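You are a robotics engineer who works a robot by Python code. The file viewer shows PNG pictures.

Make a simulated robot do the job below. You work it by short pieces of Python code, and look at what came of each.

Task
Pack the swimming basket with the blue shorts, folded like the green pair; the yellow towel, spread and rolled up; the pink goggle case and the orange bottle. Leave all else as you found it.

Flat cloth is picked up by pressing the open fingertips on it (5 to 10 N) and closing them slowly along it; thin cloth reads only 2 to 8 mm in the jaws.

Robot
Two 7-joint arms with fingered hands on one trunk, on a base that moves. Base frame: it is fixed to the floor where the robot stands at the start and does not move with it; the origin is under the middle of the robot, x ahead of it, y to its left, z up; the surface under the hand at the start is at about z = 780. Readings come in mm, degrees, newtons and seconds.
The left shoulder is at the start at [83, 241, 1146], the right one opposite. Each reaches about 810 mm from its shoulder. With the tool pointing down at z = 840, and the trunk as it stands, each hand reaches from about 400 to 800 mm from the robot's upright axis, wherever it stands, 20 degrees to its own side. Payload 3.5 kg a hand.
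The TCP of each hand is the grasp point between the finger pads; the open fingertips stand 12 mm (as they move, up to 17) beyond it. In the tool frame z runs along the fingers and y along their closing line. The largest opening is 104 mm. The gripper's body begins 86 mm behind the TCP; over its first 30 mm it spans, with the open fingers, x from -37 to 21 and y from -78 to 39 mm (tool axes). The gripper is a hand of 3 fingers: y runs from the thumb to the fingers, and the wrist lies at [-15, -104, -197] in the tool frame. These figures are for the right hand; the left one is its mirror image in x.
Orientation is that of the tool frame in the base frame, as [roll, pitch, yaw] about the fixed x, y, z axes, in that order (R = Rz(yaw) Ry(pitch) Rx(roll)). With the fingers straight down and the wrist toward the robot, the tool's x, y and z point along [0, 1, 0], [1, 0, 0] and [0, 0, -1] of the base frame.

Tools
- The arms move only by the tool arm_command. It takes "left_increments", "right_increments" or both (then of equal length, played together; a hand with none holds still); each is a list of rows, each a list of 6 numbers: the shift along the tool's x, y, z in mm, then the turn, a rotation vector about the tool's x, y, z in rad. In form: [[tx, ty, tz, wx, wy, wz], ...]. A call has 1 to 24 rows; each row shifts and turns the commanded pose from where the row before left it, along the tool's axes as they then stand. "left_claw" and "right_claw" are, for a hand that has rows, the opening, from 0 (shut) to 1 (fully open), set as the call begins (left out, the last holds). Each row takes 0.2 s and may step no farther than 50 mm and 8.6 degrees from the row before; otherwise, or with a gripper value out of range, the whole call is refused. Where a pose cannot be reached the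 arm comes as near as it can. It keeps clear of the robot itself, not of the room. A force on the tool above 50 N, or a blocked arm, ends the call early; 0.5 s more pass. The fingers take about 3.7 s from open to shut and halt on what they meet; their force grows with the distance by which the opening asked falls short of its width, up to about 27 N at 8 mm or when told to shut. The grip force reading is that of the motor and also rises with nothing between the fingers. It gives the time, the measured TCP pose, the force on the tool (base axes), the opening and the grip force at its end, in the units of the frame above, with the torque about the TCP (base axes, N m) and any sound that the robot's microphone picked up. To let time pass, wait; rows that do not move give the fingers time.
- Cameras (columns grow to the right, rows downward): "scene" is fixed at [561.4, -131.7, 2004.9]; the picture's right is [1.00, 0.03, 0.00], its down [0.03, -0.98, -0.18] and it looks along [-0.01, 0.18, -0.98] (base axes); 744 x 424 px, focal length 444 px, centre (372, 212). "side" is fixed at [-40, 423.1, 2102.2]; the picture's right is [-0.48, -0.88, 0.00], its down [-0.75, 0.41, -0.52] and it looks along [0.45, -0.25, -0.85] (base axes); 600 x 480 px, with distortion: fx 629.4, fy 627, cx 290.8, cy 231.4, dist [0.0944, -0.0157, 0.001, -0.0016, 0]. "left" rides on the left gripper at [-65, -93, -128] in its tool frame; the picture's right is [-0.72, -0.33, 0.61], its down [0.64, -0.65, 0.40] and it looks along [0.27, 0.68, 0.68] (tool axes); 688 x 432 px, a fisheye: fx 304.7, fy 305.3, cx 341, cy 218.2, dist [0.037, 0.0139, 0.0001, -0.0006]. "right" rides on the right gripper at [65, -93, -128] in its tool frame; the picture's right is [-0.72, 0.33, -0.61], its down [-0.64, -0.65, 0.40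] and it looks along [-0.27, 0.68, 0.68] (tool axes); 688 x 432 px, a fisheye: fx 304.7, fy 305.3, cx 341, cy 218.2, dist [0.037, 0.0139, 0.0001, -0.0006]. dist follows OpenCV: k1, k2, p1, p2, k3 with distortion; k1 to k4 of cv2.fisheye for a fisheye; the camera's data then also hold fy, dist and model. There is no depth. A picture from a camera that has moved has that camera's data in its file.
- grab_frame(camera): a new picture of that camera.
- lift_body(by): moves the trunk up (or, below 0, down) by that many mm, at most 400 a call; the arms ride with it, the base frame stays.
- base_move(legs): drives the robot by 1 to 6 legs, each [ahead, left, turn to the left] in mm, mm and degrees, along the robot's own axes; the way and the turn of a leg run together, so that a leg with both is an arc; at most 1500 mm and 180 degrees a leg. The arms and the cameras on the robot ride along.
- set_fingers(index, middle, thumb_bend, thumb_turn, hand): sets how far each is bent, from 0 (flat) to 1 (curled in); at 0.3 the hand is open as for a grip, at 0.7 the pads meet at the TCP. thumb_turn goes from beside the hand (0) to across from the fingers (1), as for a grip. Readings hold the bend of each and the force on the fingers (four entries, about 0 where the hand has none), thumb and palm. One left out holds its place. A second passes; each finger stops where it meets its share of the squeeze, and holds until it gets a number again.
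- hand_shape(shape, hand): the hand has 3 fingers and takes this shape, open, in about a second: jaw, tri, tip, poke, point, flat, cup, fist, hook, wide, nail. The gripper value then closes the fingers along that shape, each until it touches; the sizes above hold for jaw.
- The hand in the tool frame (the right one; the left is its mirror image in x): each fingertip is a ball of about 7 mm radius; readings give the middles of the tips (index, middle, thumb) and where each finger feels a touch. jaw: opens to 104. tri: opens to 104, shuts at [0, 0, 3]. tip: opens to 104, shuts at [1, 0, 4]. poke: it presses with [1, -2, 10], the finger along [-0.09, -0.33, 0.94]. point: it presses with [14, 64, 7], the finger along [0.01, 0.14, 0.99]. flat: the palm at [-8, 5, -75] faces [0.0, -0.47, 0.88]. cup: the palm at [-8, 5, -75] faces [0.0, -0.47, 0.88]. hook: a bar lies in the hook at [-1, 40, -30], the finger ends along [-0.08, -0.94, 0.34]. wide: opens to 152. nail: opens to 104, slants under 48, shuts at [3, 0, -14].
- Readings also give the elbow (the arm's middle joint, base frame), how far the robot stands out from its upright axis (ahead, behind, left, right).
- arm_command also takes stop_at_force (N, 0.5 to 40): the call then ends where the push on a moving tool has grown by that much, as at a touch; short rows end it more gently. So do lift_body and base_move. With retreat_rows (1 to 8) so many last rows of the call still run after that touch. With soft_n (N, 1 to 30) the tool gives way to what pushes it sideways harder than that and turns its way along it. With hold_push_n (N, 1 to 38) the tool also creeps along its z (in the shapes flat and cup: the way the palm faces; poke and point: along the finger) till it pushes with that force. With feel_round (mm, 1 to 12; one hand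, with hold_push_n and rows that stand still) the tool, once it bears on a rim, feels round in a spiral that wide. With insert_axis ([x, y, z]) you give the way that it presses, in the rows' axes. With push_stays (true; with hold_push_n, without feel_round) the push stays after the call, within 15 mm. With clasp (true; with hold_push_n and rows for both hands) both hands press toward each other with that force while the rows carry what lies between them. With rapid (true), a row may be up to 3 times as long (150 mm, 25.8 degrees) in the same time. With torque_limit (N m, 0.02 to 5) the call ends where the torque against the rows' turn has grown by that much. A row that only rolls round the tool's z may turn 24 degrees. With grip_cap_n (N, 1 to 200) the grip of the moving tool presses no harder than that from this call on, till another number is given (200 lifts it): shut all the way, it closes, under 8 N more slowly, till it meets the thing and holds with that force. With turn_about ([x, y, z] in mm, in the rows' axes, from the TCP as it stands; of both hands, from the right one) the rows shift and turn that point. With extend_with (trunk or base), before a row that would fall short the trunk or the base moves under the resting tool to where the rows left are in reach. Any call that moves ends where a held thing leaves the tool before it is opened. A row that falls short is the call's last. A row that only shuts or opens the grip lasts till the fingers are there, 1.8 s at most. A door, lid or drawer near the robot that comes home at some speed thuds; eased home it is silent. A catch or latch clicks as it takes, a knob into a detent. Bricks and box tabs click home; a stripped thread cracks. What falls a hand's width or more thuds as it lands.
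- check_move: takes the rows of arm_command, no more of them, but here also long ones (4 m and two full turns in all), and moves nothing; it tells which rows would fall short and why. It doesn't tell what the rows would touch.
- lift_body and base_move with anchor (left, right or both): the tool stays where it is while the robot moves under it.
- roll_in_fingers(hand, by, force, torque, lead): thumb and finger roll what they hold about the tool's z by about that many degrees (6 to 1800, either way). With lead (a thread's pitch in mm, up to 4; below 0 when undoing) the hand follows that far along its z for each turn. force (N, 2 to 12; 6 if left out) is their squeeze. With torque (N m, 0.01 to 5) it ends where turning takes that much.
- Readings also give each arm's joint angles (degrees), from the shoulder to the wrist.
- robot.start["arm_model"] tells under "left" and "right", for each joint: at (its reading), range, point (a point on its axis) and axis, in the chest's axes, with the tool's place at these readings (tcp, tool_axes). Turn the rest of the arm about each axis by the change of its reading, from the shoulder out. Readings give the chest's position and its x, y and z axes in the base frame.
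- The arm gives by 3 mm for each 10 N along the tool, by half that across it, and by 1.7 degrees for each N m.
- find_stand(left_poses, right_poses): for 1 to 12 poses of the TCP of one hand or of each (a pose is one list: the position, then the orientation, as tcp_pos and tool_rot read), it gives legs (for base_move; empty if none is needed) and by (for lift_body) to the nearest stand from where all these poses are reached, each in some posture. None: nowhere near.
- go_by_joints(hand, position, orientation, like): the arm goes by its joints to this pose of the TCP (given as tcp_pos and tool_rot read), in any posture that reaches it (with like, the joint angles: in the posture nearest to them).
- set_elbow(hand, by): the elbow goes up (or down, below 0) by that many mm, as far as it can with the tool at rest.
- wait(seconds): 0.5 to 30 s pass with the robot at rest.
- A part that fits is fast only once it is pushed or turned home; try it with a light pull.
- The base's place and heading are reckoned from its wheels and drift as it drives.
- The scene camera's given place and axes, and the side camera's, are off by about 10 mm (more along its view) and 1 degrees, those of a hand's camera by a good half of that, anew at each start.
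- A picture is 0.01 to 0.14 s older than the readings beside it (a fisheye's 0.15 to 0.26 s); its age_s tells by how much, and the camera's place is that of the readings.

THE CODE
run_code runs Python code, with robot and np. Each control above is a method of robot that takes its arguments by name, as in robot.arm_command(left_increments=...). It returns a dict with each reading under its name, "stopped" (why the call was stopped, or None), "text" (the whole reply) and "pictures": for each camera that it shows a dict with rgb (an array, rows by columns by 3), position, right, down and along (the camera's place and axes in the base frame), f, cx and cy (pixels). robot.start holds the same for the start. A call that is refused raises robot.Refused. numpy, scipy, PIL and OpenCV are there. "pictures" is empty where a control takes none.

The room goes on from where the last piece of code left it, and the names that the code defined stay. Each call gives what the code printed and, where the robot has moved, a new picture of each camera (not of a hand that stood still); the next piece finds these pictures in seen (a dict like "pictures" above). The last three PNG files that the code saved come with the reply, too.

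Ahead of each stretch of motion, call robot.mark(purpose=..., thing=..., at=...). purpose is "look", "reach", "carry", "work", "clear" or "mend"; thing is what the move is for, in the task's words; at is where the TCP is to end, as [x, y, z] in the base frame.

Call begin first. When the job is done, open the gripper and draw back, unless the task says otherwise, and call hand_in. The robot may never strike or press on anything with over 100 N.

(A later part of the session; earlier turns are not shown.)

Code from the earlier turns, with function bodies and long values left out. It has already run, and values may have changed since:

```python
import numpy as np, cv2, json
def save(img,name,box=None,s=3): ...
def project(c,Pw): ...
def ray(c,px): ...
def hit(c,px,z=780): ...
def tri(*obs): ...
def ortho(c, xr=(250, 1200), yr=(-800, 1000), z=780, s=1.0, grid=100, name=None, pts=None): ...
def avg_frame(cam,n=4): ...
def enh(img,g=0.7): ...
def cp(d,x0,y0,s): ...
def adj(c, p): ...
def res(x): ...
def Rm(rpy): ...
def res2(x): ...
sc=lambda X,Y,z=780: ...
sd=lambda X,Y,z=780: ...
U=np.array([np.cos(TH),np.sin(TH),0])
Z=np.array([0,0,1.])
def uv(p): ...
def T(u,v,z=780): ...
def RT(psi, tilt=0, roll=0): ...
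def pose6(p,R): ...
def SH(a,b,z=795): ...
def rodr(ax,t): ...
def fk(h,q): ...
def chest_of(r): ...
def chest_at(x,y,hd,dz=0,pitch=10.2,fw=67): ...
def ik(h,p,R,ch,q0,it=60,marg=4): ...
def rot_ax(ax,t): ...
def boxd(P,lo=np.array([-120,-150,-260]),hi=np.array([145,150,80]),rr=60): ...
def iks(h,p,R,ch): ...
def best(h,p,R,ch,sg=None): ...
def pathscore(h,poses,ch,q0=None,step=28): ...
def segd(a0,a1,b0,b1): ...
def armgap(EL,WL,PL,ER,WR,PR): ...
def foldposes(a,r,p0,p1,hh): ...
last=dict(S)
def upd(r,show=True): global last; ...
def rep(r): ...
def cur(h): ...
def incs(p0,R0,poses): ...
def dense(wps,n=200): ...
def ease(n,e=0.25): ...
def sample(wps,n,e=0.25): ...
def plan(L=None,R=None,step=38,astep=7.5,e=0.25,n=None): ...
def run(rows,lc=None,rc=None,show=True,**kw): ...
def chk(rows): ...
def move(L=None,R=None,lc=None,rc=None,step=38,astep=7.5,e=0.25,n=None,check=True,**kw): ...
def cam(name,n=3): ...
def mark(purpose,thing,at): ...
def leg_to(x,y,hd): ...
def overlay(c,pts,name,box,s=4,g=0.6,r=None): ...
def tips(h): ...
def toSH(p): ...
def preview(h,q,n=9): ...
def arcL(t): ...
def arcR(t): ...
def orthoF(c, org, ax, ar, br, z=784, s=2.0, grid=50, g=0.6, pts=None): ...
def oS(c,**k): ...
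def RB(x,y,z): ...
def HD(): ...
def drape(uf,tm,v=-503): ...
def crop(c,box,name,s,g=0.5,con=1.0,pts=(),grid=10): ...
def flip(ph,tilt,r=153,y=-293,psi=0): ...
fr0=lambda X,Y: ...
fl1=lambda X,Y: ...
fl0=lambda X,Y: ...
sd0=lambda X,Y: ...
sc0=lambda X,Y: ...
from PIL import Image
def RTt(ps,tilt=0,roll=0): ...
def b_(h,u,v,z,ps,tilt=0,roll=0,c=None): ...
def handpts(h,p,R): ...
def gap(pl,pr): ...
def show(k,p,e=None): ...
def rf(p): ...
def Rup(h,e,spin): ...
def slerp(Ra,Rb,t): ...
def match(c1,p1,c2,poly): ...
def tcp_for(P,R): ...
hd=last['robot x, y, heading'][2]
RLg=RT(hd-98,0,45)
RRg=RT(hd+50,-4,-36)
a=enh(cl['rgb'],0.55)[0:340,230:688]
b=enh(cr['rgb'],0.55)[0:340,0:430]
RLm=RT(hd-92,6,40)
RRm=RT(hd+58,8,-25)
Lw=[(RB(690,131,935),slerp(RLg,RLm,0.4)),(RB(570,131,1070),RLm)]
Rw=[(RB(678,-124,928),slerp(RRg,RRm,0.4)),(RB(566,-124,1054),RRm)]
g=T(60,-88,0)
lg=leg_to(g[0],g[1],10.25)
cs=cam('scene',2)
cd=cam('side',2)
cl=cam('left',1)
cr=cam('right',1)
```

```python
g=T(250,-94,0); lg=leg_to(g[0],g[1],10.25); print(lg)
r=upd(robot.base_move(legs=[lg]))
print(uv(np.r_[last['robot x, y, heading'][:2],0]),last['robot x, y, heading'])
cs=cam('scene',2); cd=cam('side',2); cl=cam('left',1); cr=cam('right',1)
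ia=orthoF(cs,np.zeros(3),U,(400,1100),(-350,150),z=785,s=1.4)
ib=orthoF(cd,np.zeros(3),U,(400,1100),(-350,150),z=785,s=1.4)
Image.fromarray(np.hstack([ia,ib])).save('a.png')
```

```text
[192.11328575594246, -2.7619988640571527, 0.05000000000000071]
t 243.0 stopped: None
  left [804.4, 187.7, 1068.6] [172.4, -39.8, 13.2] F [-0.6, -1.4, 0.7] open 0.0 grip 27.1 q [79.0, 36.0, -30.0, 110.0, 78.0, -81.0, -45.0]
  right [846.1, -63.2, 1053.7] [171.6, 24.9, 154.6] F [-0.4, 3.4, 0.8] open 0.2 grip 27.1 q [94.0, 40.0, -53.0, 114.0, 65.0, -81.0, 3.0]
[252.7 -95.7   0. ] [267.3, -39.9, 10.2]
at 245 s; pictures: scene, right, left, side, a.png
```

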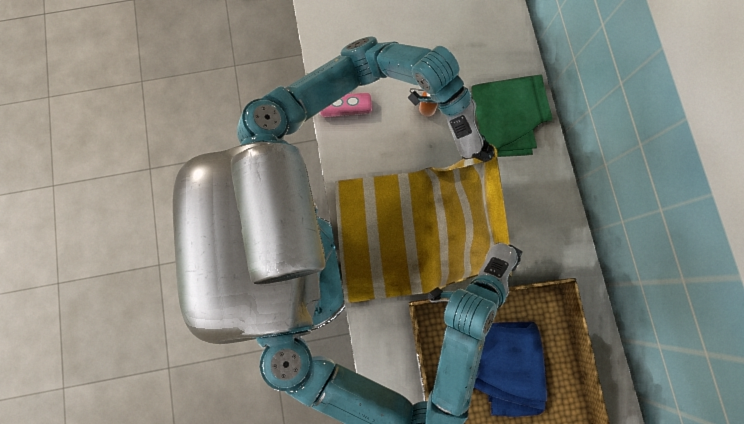

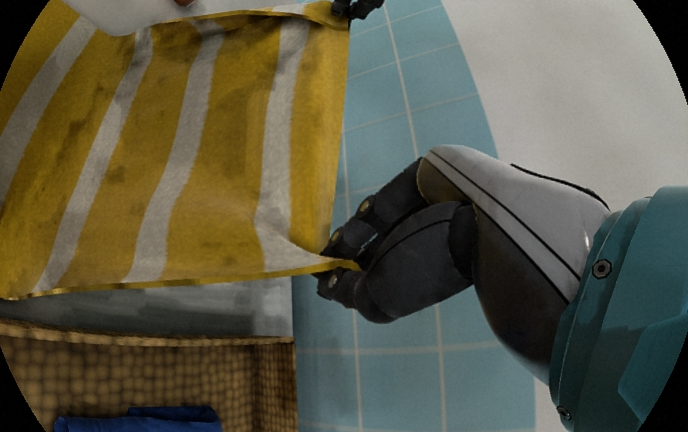

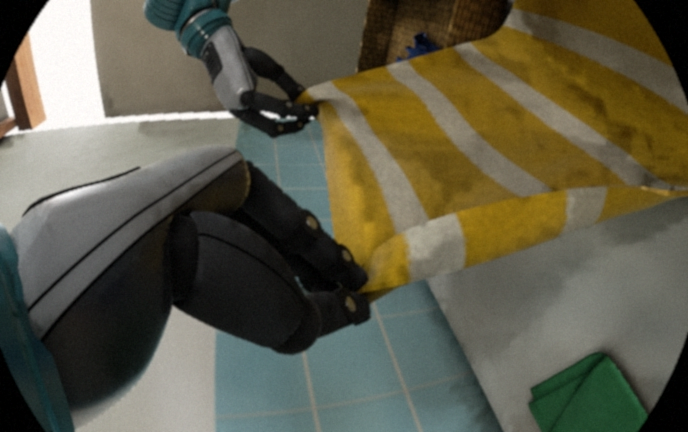

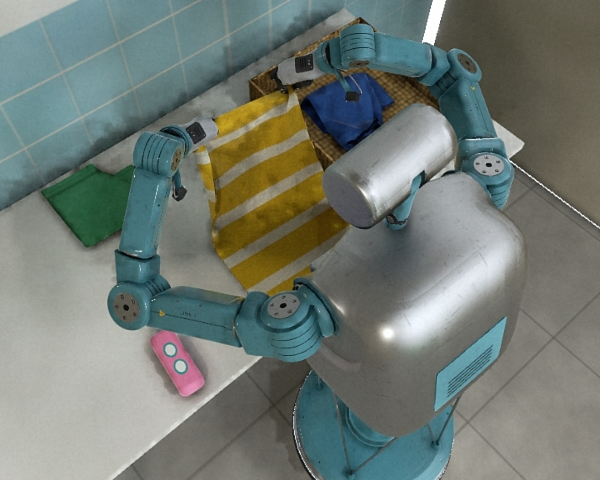

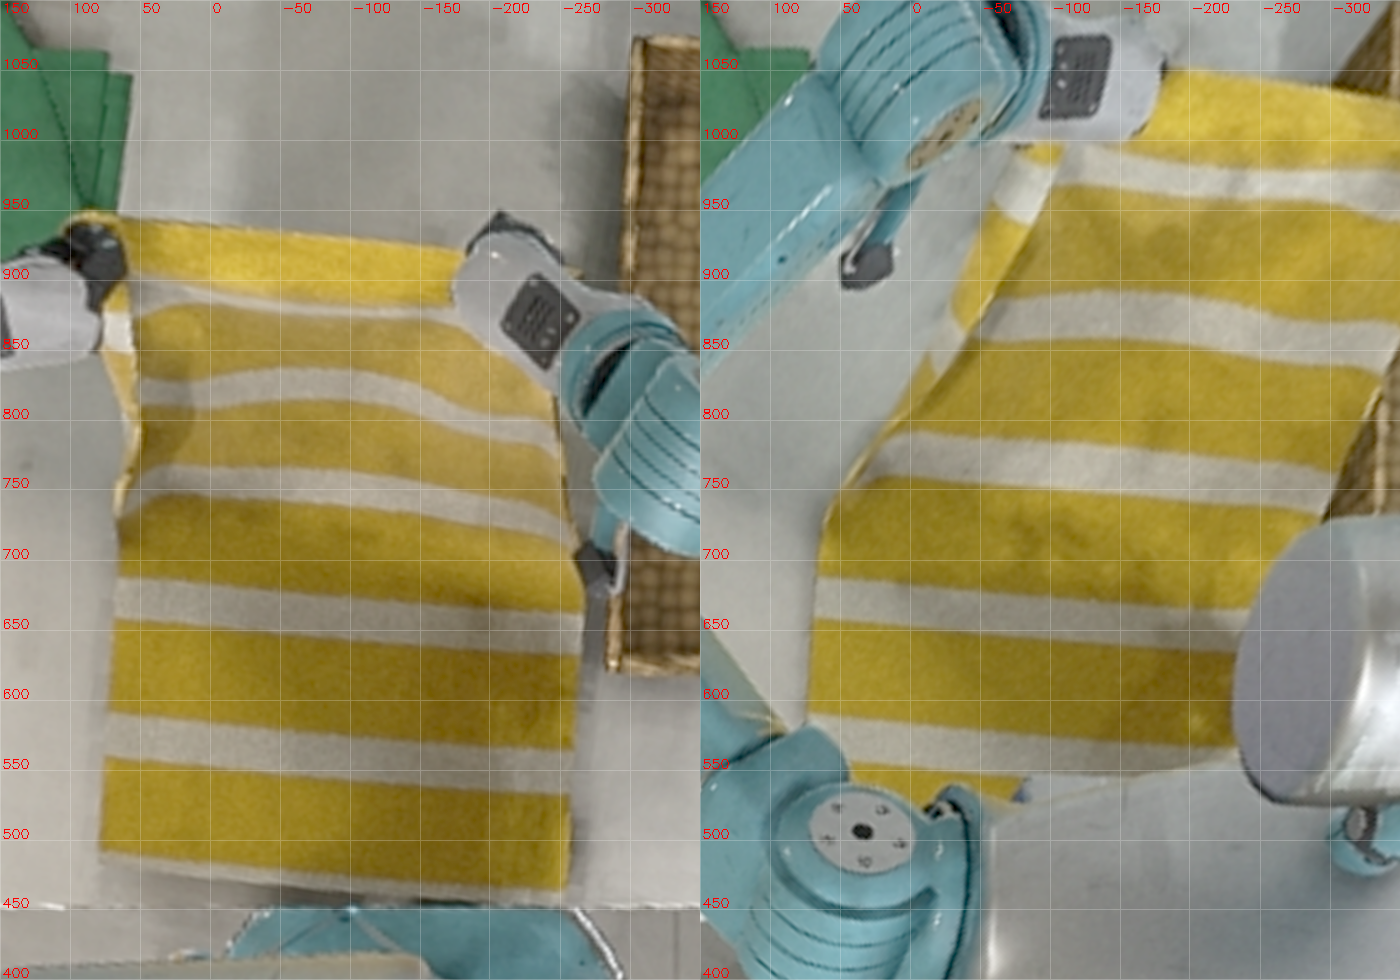

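```python
hd=last['robot x, y, heading'][2]; ch=chest_of(last)
RLg=RT(hd-82,10,44); RRg=RT(hd+50,-4,-36)
pl,Rl=cur('left'); pr,Rr=cur('right')
gl=T(1030,5,813); gr=T(992,-245,813)
print(np.linalg.norm(gl-gr),np.linalg.norm(pl-pr))
Lw=[((pl+gl)/2+[8,0,4],slerp(Rl,RLg,0.6)),(gl,RLg)]
Rw=[((pr+gr)/2+[8,0,4],slerp(Rr,RRg,0.8)),(gr,RRg)]
for h,w in (('left',Lw),('right',Rw)):
    P,rad=handpts(h,*w[-1]); print(h,[(*np.round(uv(p)).astype(int).tolist(),int(r_)) for p,r_ in zip(P,rad)]); m,q,E,W=best(h,*w[-1],ch,-1); print(m,q.round(),uv(E))
ps,rows=plan(Lw,Rw,step=22); print([round(np.linalg.norm(a[0]-b[0])) for a,b in zip(ps['left'],ps['right'])]); chk(rows)
```

```text
252.8715088735779 254.77776590589687
left [(1030, 5, 813, 15), (1009, -32, 845, 25), (986, -40, 871, 28), (962, -14, 888, 30), (990, 52, 841, 18), (953, 69, 873, 28), (885, 90, 843, 25), (891, 120, 945, 55), (923, 78, 913, 42)]
15.73658349174525 [ 65.   8. -18.  49.  61. -49. -99.] [614.8 162.9 932.1]
right [(992, -245, 813, 15), (1005, -200, 838, 25), (998, -177, 866, 28), (969, -183, 892, 30), (942, -257, 856, 18), (912, -246, 898, 28), (838, -225, 885, 25), (853, -244, 988, 55), (894, -232, 943, 42)]
26.986228077803503 [ 105.   14. -118.   61.   59.  -35.   11.] [ 641.8 -397.1 1090. ]
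[255, 255, 254, 254, 254, 254, 254, 254, 253, 253, 253, 253, 253, 253, 253, 253, 253, 253, 253]
every row is in reach
at 245 s; pictures: scene, side
```

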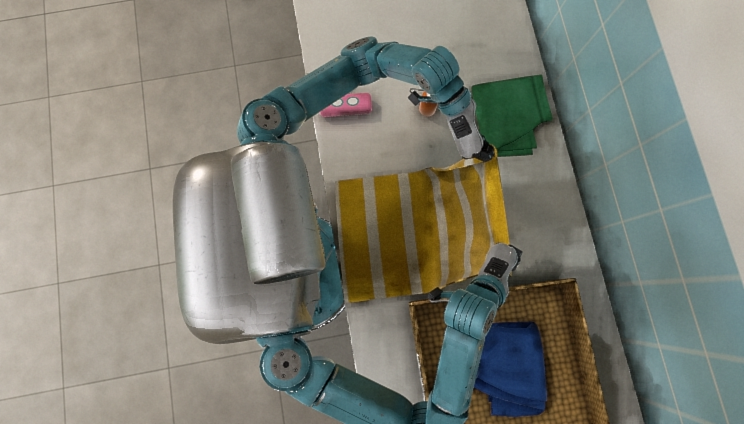

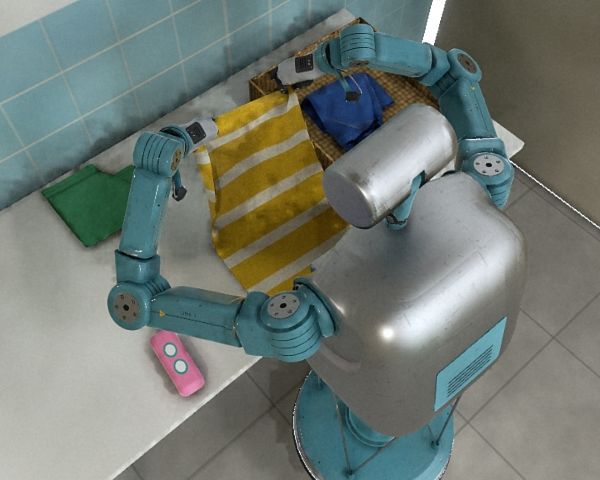

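```python
mark('work','yellow towel',gl)
r=run(rows)
print(uv(last['left_elbow']),uv(last['right_elbow']))
cs=cam('scene',3); cd=cam('side',3); cl=cam('left',2); cr=cam('right',2)
ia=orthoF(cs,np.zeros(3),U,(400,1100),(-350,150),z=785,s=1.4)
ib=orthoF(cd,np.zeros(3),U,(400,1100),(-350,150),z=785,s=1.4)
Image.fromarray(np.hstack([ia,ib])).save('a.png')
Image.fromarray(np.hstack([enh(cl['rgb'],0.55)[:,230:688],enh(cr['rgb'],0.55)[:,0:430]])).resize((1600,778),Image.LANCZOS).save('b.png')
```

```text
t 249.3 stopped: None
  left [1005.5, 221.0, 813.2] [166.2, -43.1, 27.3] F [-0.6, -1.2, 2.0] open 0.0 grip 26.8 q [68.0, 14.0, -35.0, 49.0, 75.0, -42.0, -95.0]
  right [1021.1, -26.6, 813.6] [-175.3, 35.7, 153.1] F [0.3, 4.1, 1.3] open 0.2 grip 26.9 q [82.0, 15.0, -72.0, 61.0, 37.0, -52.0, -11.0]
  >> left joints allow a turn about the tool's z of: [30.0, -70.0] | right joints allow a turn about the tool's z of: [90.0, -30.0]
[619.7 186.8 945. ] [ 624.6 -403.7  998. ]
at 249 s; pictures: scene, right, left, side, a.png, b.png
```

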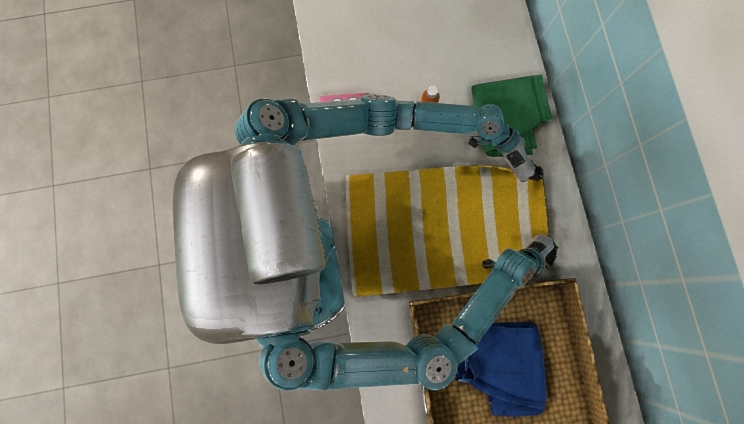

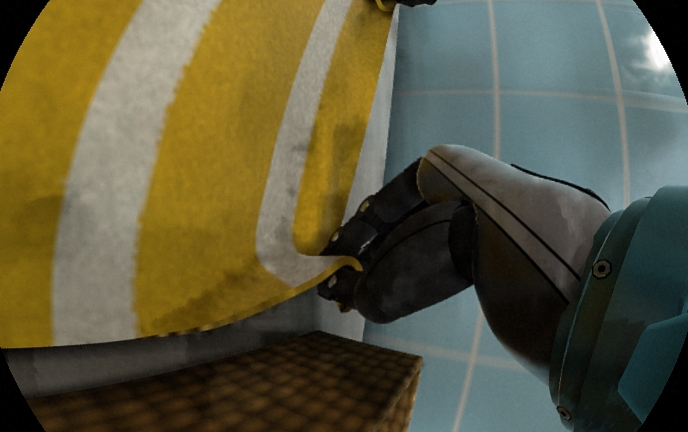

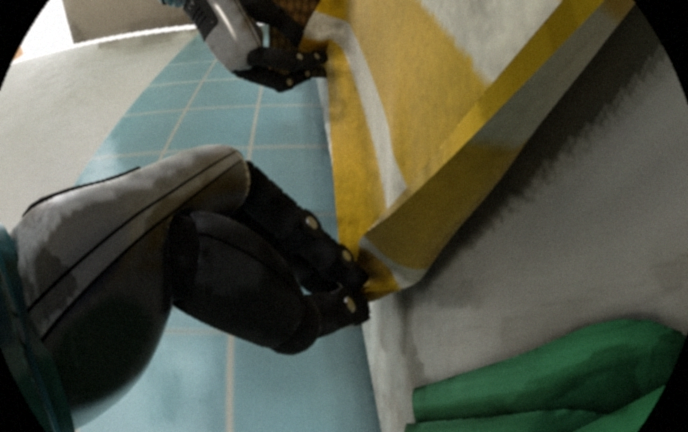

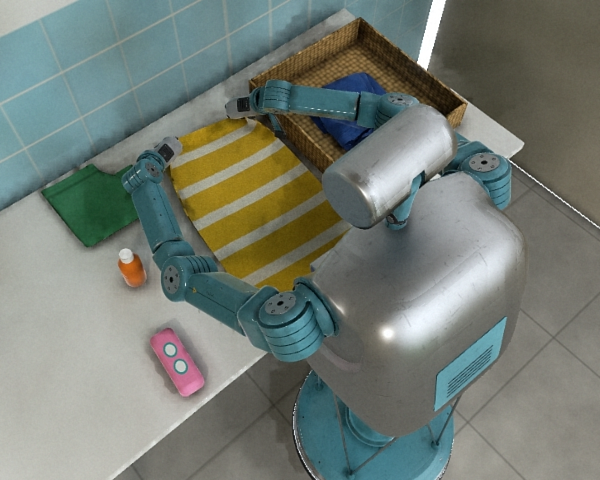

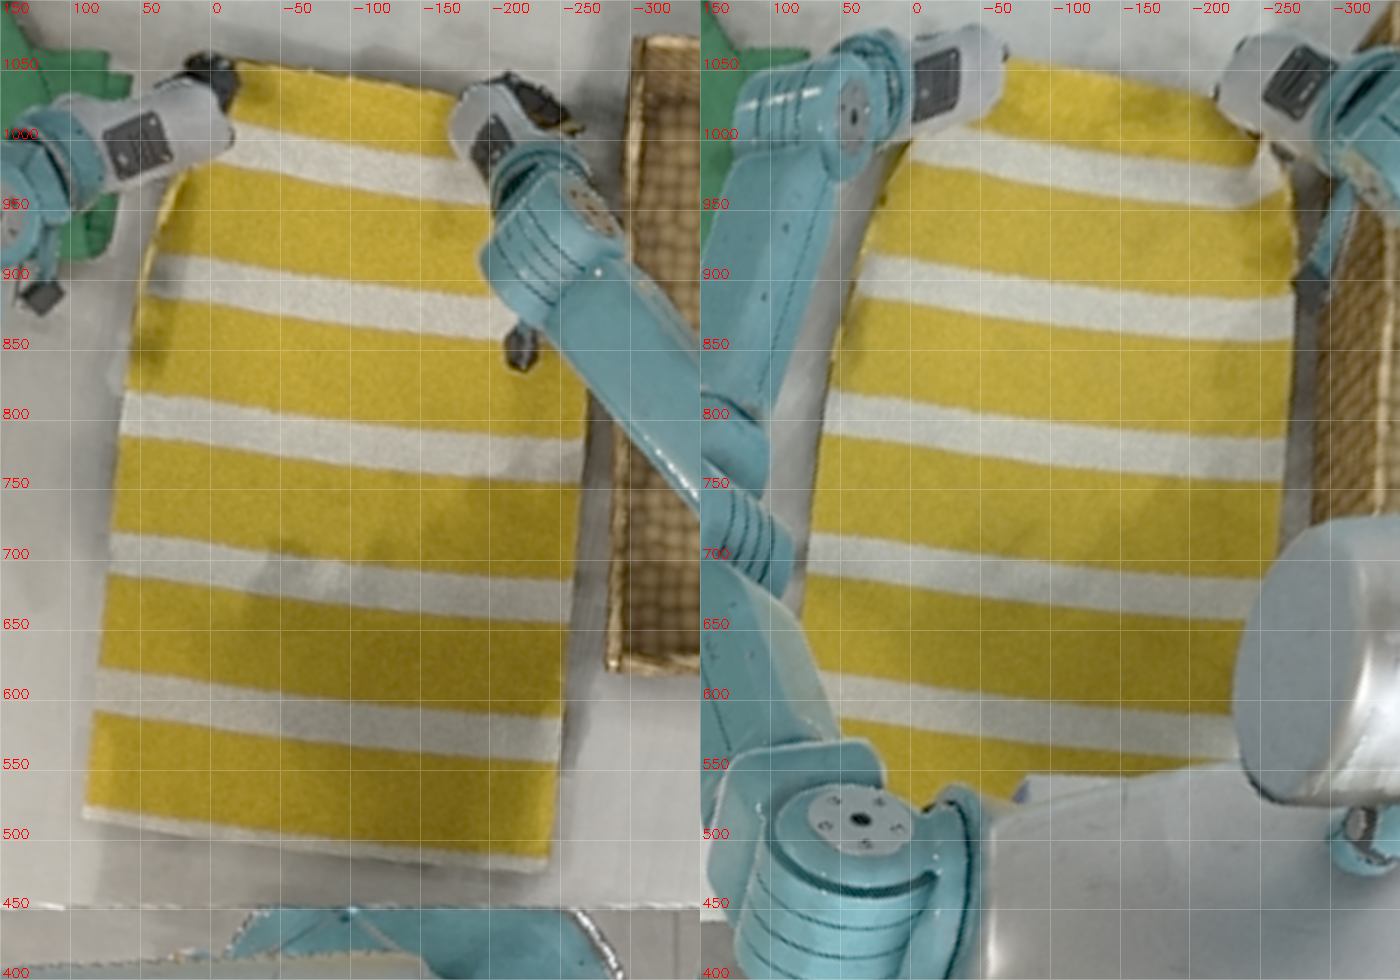

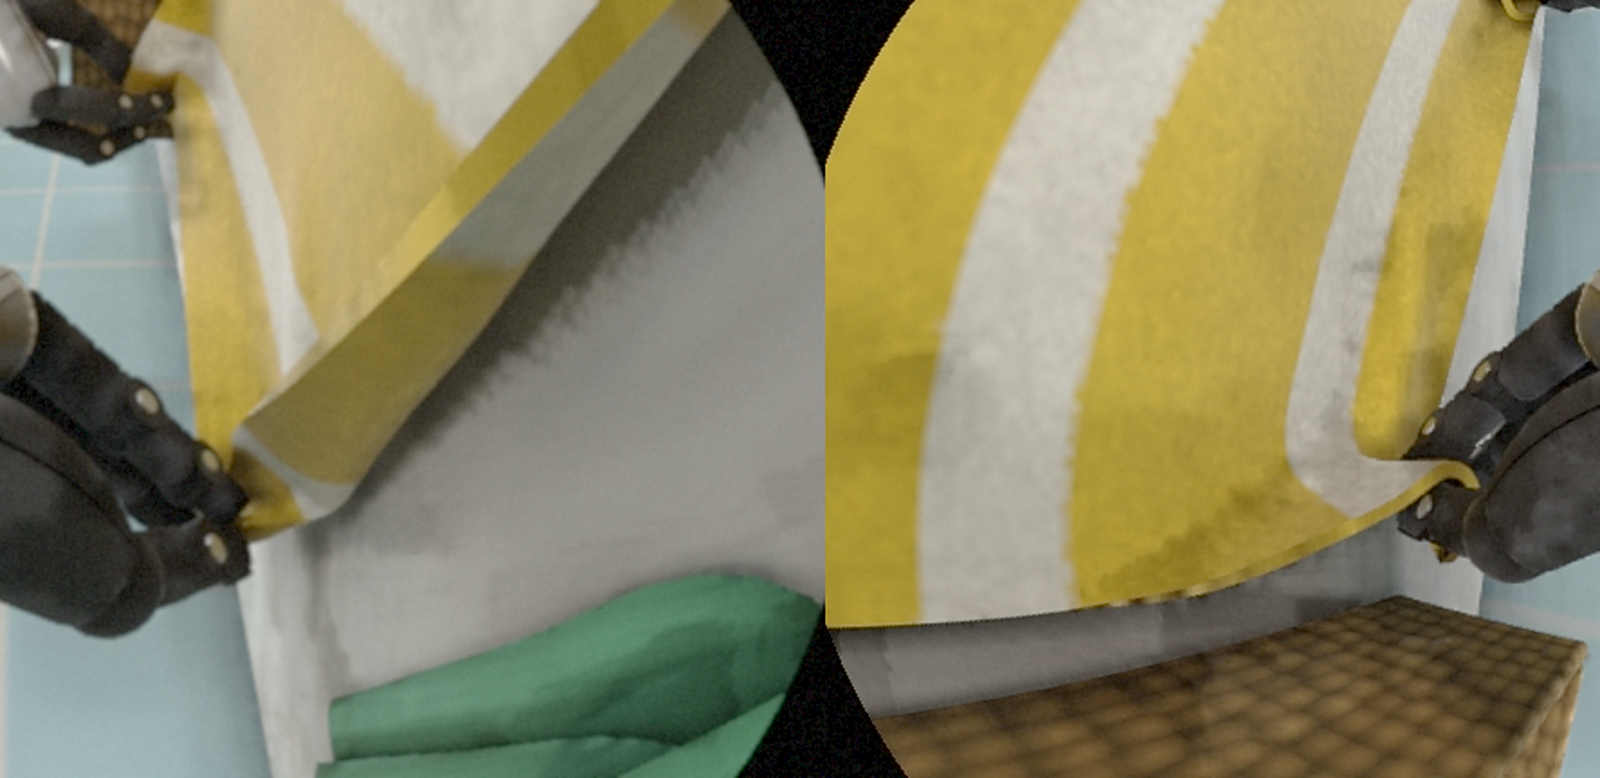

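```python
mark('clear','yellow towel',T(1020,15,870))
r=move([(T(1031,10,812),RLg)],[(T(998,-248,812),RRg)],lc=0.22,rc=0.22,n=4,check=False)
r=move([(T(1030,22,832),RLg),(T(1012,24,875),RT(hd-70,8,38))],[(T(1012,-254,830),RRg),(T(1008,-250,875),RT(hd+44,-2,-32))],n=6)
cs=cam('scene',3); cd=cam('side',3); cl=cam('left',2); cr=cam('right',2)
ia=orthoF(cs,np.zeros(3),U,(400,1100),(-350,150),z=785,s=1.4)
ib=orthoF(cd,np.zeros(3),U,(400,1100),(-350,150),z=785,s=1.4)
Image.fromarray(np.hstack([ia,ib])).save('a.png')
Image.fromarray(np.hstack([enh(cl['rgb'],0.55)[:,230:688],enh(cr['rgb'],0.55)[:,0:430]])).resize((1600,778),Image.LANCZOS).save('b.png')
```

```text
t 250.6 stopped: None
  left [1005.9, 230.8, 811.9] [166.4, -43.1, 27.7] F [-0.4, 1.0, 2.7] open 21.6 grip 0.1 q [68.0, 14.0, -34.0, 48.0, 75.0, -42.0, -96.0]
  right [1028.7, -33.1, 812.0] [-174.6, 36.0, 153.4] F [-0.6, 0.3, 0.0] open 23.5 grip 0.2 q [83.0, 15.0, -72.0, 58.0, 38.0, -52.0, -13.0]
  >> left joints allow a turn about the tool's z of: [30.0, -70.0] | right joints allow a turn about the tool's z of: [90.0, -30.0]
every row is in reach
t 252.5 stopped: None
  left [983.6, 238.0, 875.0] [169.5, -37.7, 36.9] F [-0.5, 1.2, 1.3] open 21.2 grip 0.0 q [70.0, 20.0, -38.0, 68.0, 54.0, -51.0, -57.0]
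  right [1037.7, -30.3, 874.9] [-177.6, 32.1, 145.5] F [0.0, 0.2, 1.1] open 23.5 grip 0.0 q [88.0, 13.0, -68.0, 56.0, 41.0, -59.0, -10.0]
  >> left joints allow a turn about the tool's z of: [50.0, -160.0] | right joints allow a turn about the tool's z of: [80.0, -30.0]
at 252 s; pictures: scene, right, left, side, a.png, b.png
```

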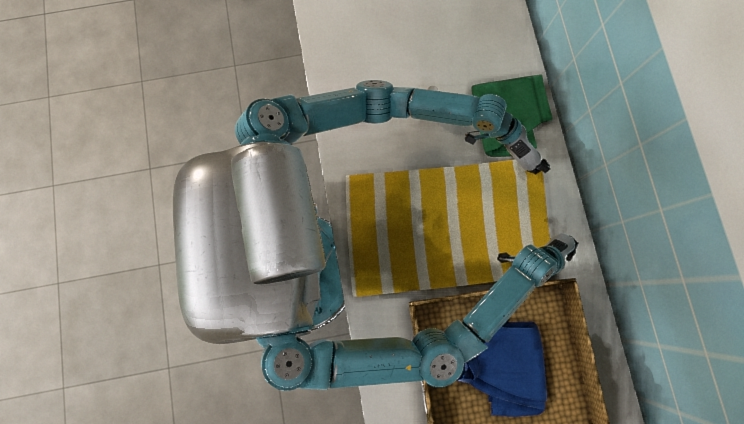

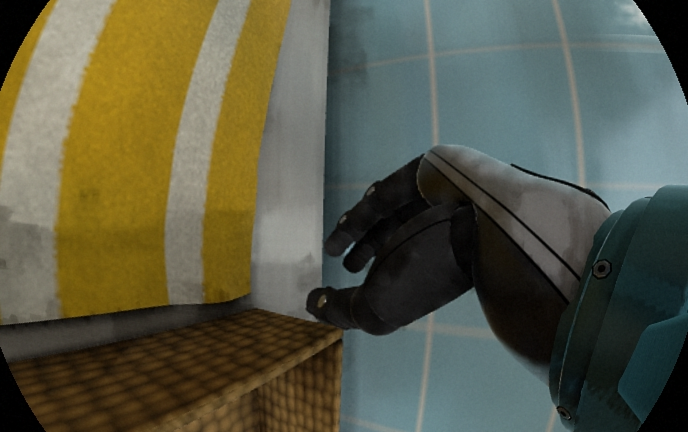

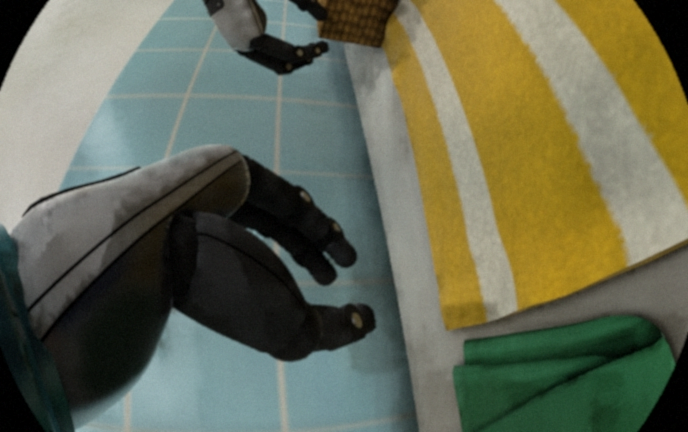

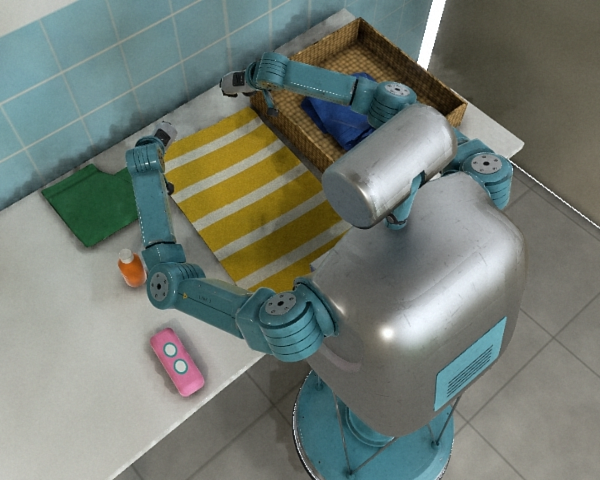

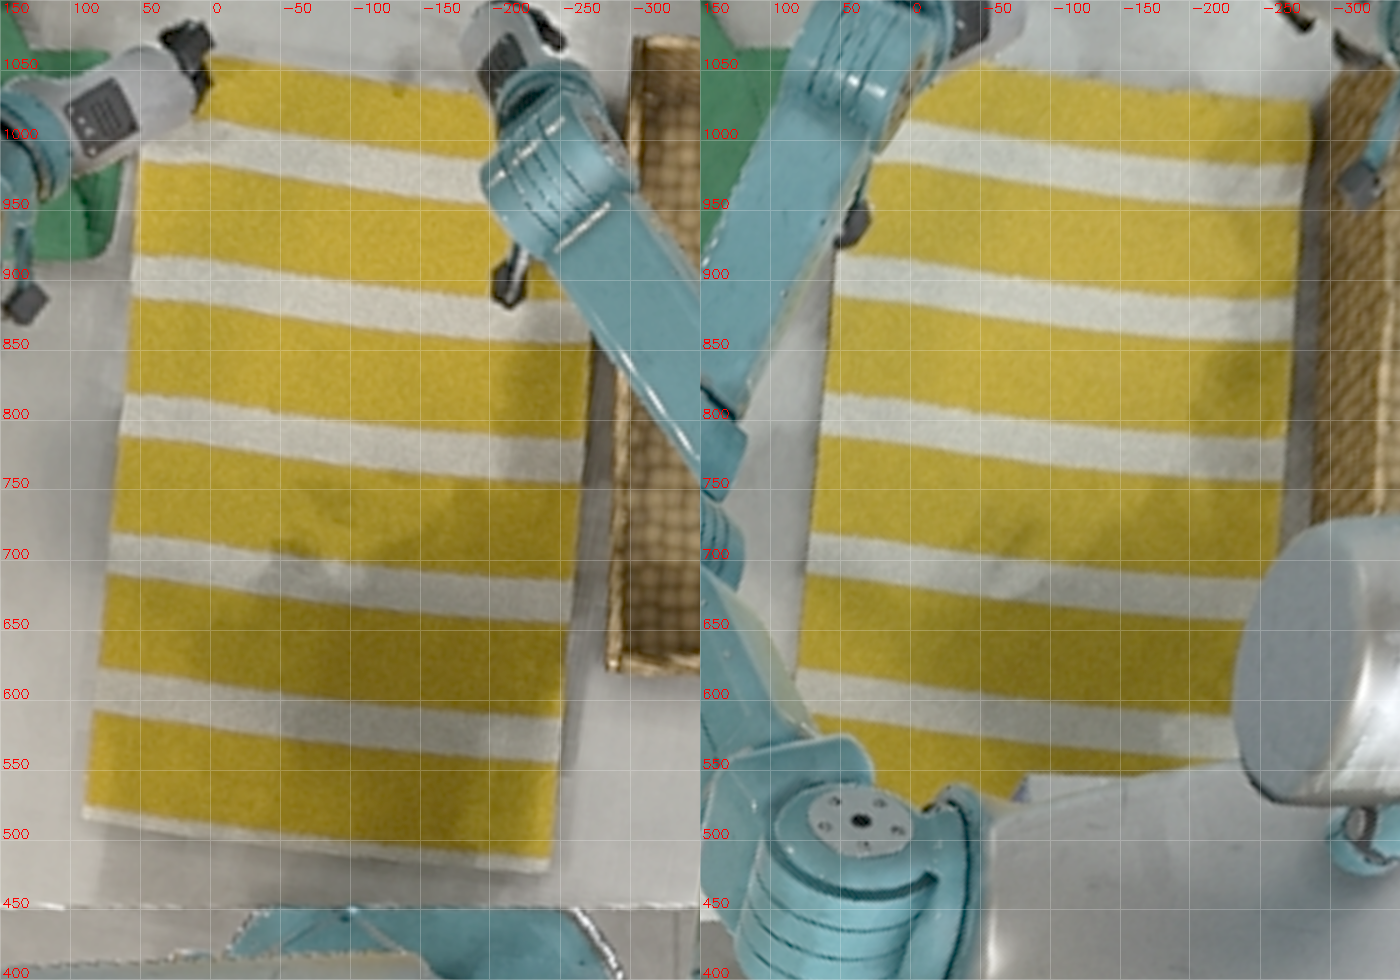

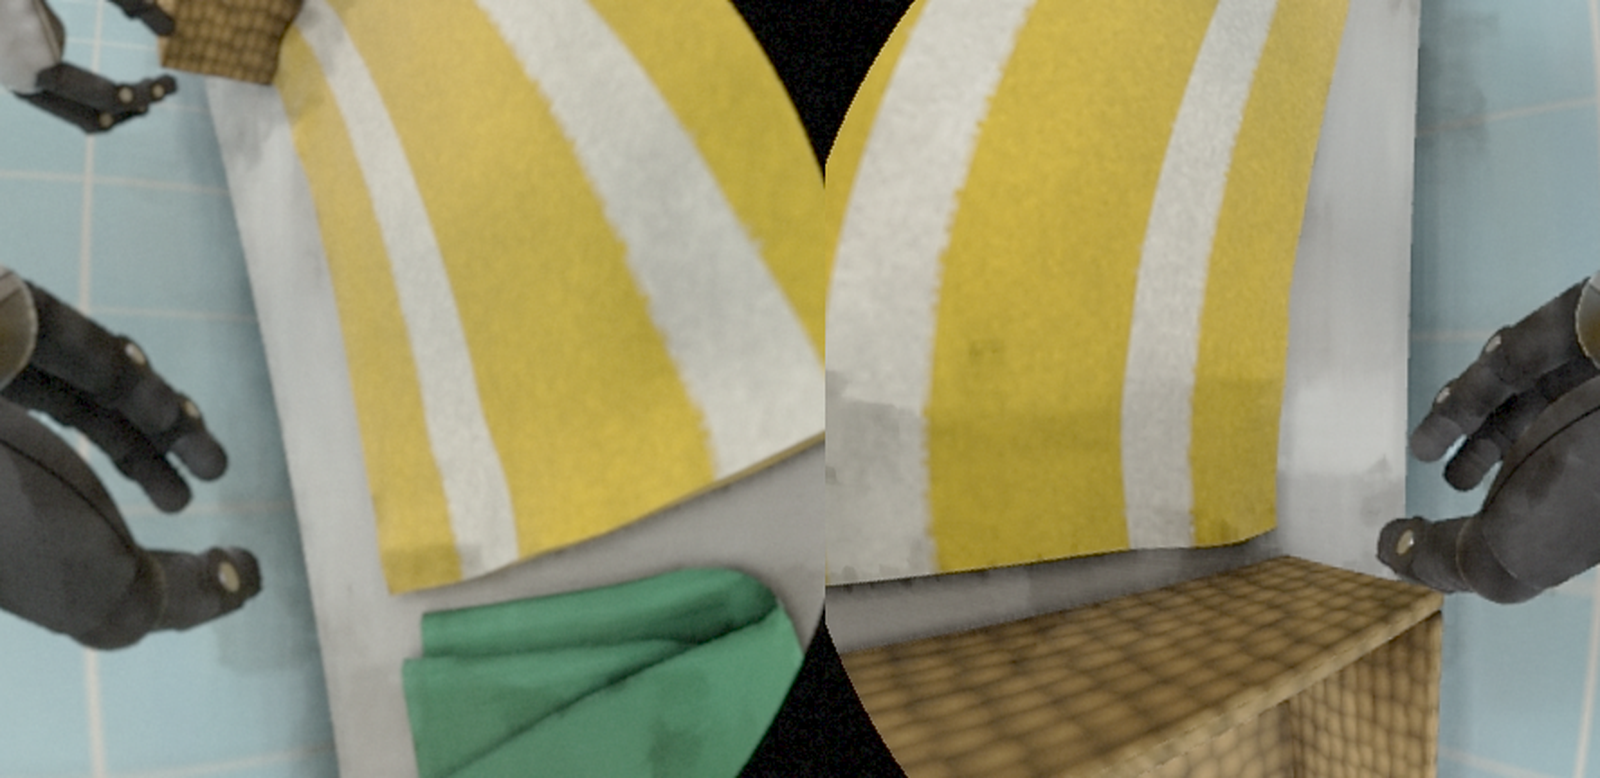

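```python
g=T(-85,-18,0); lg=leg_to(g[0],g[1],6.25); print(lg)
mark('reach','yellow towel',T(535,45,800))
r=upd(robot.base_move(legs=[lg]))
print(uv(np.r_[last['robot x, y, heading'][:2],0]),last['robot x, y, heading'])
cs=cam('scene',6); cd=cam('side',6); cl=cam('left',4); cr=cam('right',4)
ia=orthoF(cs,np.zeros(3),U,(430,1100),(-330,130),z=786,s=1.6)
ib=orthoF(cd,np.zeros(3),U,(430,1100),(-330,130),z=786,s=1.6)
Image.fromarray(np.hstack([ia,ib])).save('a.png')
ia=orthoF(cl,np.zeros(3),U,(430,760),(-330,130),z=786,s=1.6)
ib=orthoF(cr,np.zeros(3),U,(430,760),(-330,130),z=786,s=1.6)
Image.fromarray(np.hstack([ia,ib])).save('b.png')
```

```text
[-341.8110303804733, 56.052356657924626, -3.9499999999999993]
t 255.0 stopped: None
  left [652.1, 197.4, 875.3] [169.5, -37.7, 33.2] F [-0.2, 1.2, 2.2] open 21.2 grip 0.0 q [70.0, 20.0, -38.0, 68.0, 54.0, -51.0, -57.0]
  right [688.9, -74.1, 875.0] [-177.6, 32.2, 141.8] F [-0.2, 0.4, 0.8] open 23.5 grip 0.1 q [88.0, 13.0, -68.0, 56.0, 41.0, -59.0, -10.0]
[-86.7 -18.5   0. ] [-80.8, -36.5, 6.4]
at 255 s; pictures: scene, right, left, side, a.png, b.png
```

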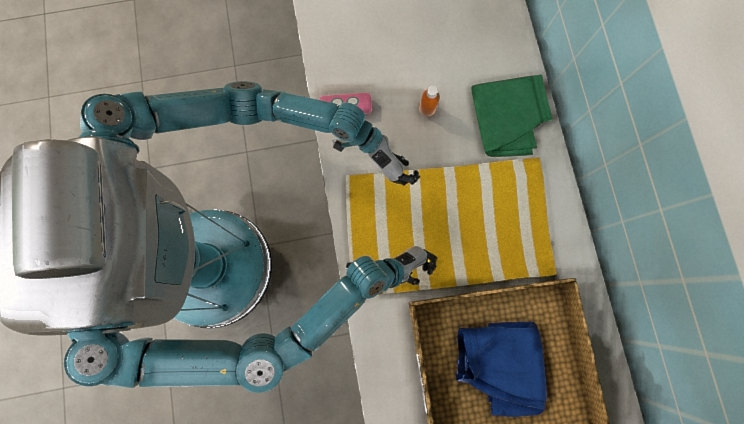

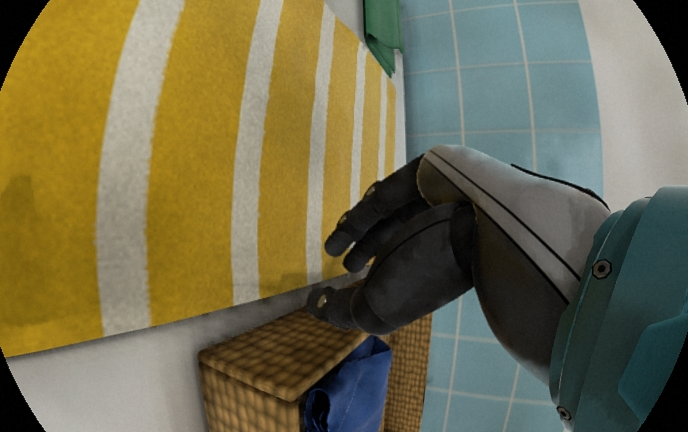

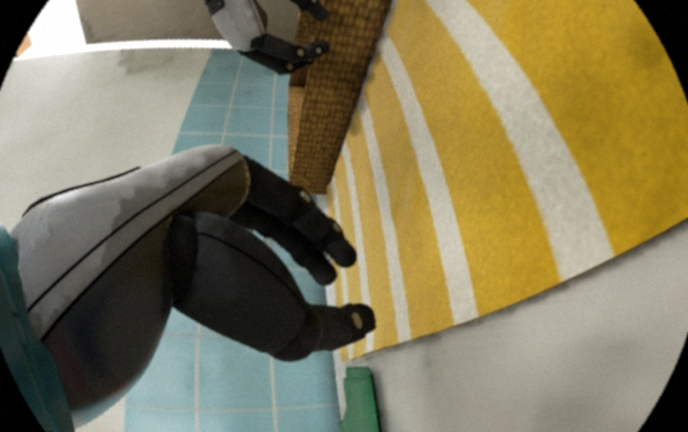

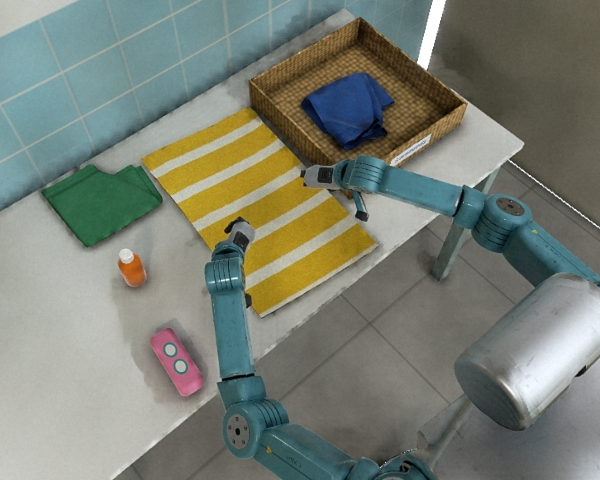

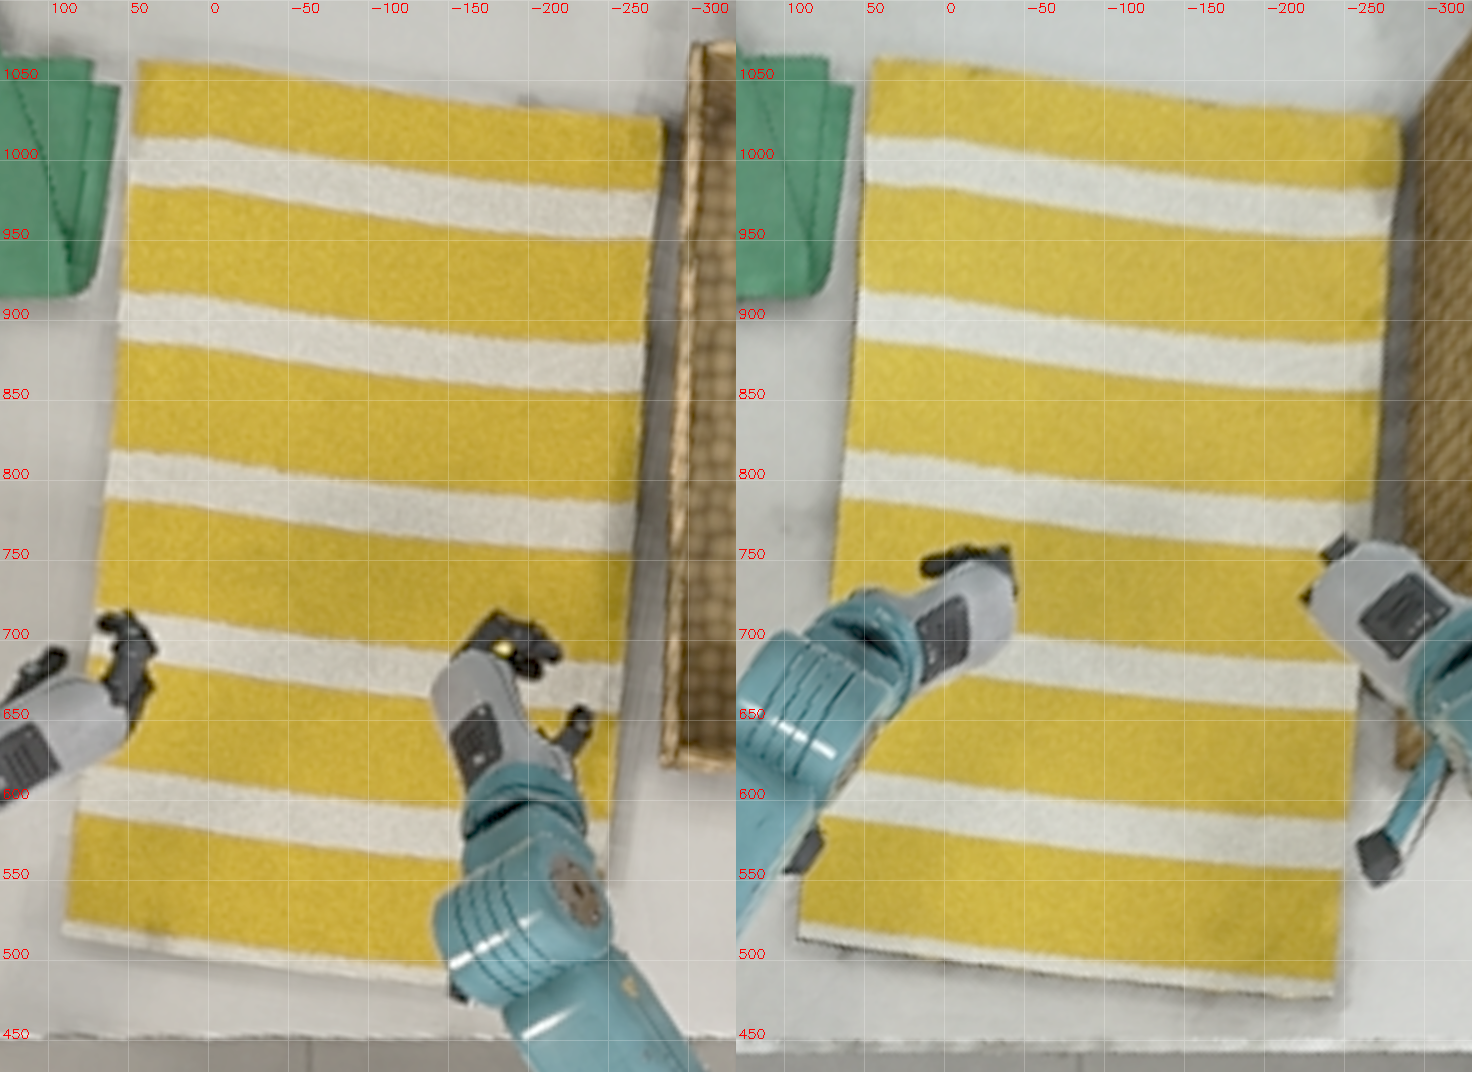

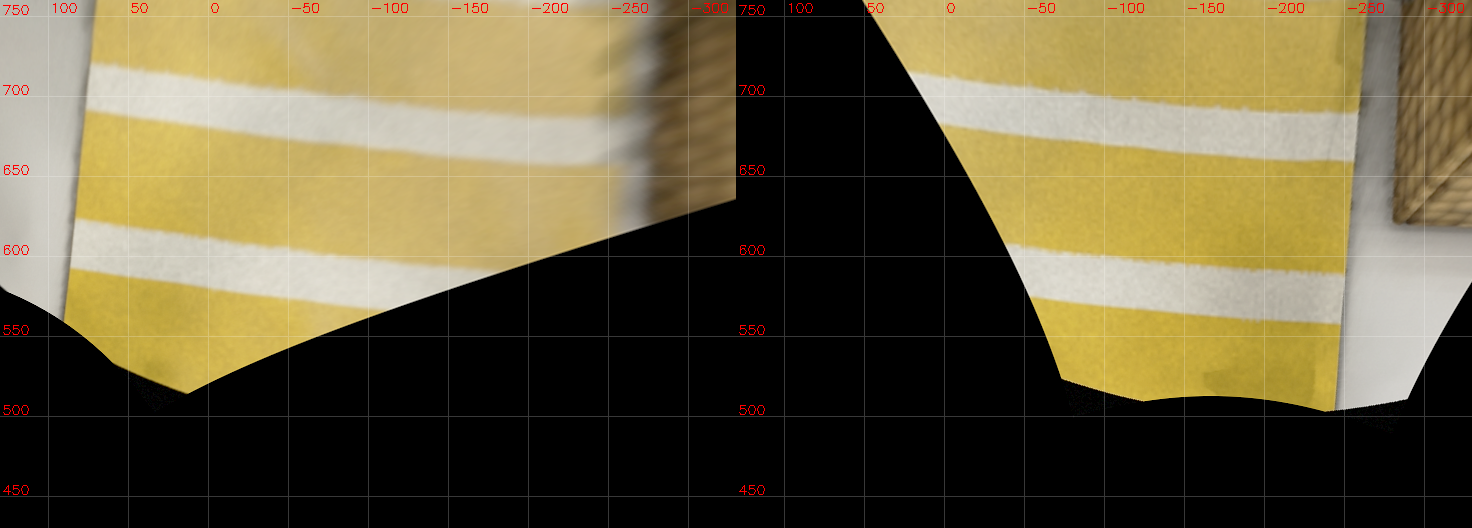

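```python
TH=12.25-5.6; O=T(497,-72,0); AX=np.array([np.cos(np.radians(TH)),np.sin(np.radians(TH)),0]); AY=np.cross(Z,AX)
def Wp(x,y,z): return O+x*AX+y*AY+z*Z
def wf(p): d=np.asarray(p,float)-O; return np.round([d@AX,d@AY,d[2]],1)
def Rw_(ps=0,tilt=0,roll=0): return RT(TH+ps,tilt,roll)
ch=chest_of(last)
for x,z,t in [(30,797,0),(100,810,-15),(100,810,-30),(130,810,-45),(130,810,-60),(60,797,30)]:
    for h,s in (('left',1),('right',-1)):
        m,q,E,_=best(h,Wp(x,s*120,z),Rw_(0,t),ch,-1); print(h,x,t,round(m),q.round())
Lw=[(Wp(100,118,875),slerp(cur('left')[1],Rw_(),0.6)),(Wp(31,120,835),Rw_())]
Rw=[(Wp(100,-128,875),slerp(cur('right')[1],Rw_(),0.6)),(Wp(28,-120,835),Rw_())]
ps,rows=plan(Lw,Rw,step=25); print([round(gap(a,b)) for a,b in zip(ps['left'],ps['right'])])
if chk(rows): r=run(rows,lc=0.31,rc=0.31)
cl=cam('left',4); cr=cam('right',4)
def top(cams,xr,yr,z=786,s=3,grid=20,pts=None,name='a.png'):
    Image.fromarray(np.hstack([orthoF(c,O,AX,xr,yr if np.ndim(yr)==1 else yr[i],z=z,s=s,grid=grid,pts=pts) for i,c in enumerate(cams)])).save(name)
top([cl,cr],(-40,120),[(0,200),(-200,0)],s=4,pts=tips('left')+tips('right'))
```

```text
left 30 0 48 [ 93.  31. -95.  95.  44. -67.  75.]
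right 30 0 47 [ 93.  30. -95.  94.  44. -68.  75.]
left 100 -15 17 [ 72.  -5. -16.  51.   6. -87.  15.]
right 100 -15 16 [ 110.    8. -126.   50.  104.  -51.   42.]
Traceback (most recent call last):
  File "code105", line 9, in <module>
    m,q,E,_=best(h,Wp(x,s*120,z),Rw_(0,t),ch,-1); print(h,x,t,round(m),q.round())
                                                                       ^^^^^^^
AttributeError: 'NoneType' object has no attribute 'round'
at 255 s; pictures: none, as the robot has not moved
```

```python
Lw=[(Wp(100,118,875),slerp(cur('left')[1],Rw_(),0.6)),(Wp(31,120,835),Rw_())]
Rw=[(Wp(100,-128,875),slerp(cur('right')[1],Rw_(),0.6)),(Wp(28,-120,835),Rw_())]
ps,rows=plan(Lw,Rw,step=25); print([round(gap(a,b)) for a,b in zip(ps['left'],ps['right'])])
if chk(rows): r=run(rows,lc=0.31,rc=0.31)
cl=cam('left',4); cr=cam('right',4)
def top(cams,xr,yr,z=786,s=3,grid=20,pts=None,name='a.png'):
    Image.fromarray(np.hstack([orthoF(c,O,AX,xr,yr if np.ndim(yr)==1 else yr[i],z=z,s=s,grid=grid,pts=pts) for i,c in enumerate(cams)])).save(name)
top([cl,cr],(-40,120),[(0,200),(-200,0)],s=4,pts=tips('left')+tips('right'))
```

```text
[105, 104, 104, 105, 109, 115, 115, 98, 84, 72, 65, 62, 60]
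every row is in reach
t 258.0 stopped: None
  left [517.5, 157.3, 834.4] [-180.0, -0.1, 96.7] F [-0.3, 0.4, 0.9] open 29.6 grip 0.1 q [56.0, 12.0, -33.0, 97.0, 13.0, -95.0, 34.0]
  right [542.8, -81.4, 834.5] [179.7, -0.1, 96.7] F [-0.7, 0.3, 0.3] open 31.5 grip 0.1 q [70.0, 25.0, -57.0, 97.0, 30.0, -87.0, 54.0]
  >> left joints allow a turn about the tool's z of: [110.0, -80.0] | right joints allow a turn about the tool's z of: [100.0, -120.0]
at 258 s; pictures: scene, right, left, side, a.png
```

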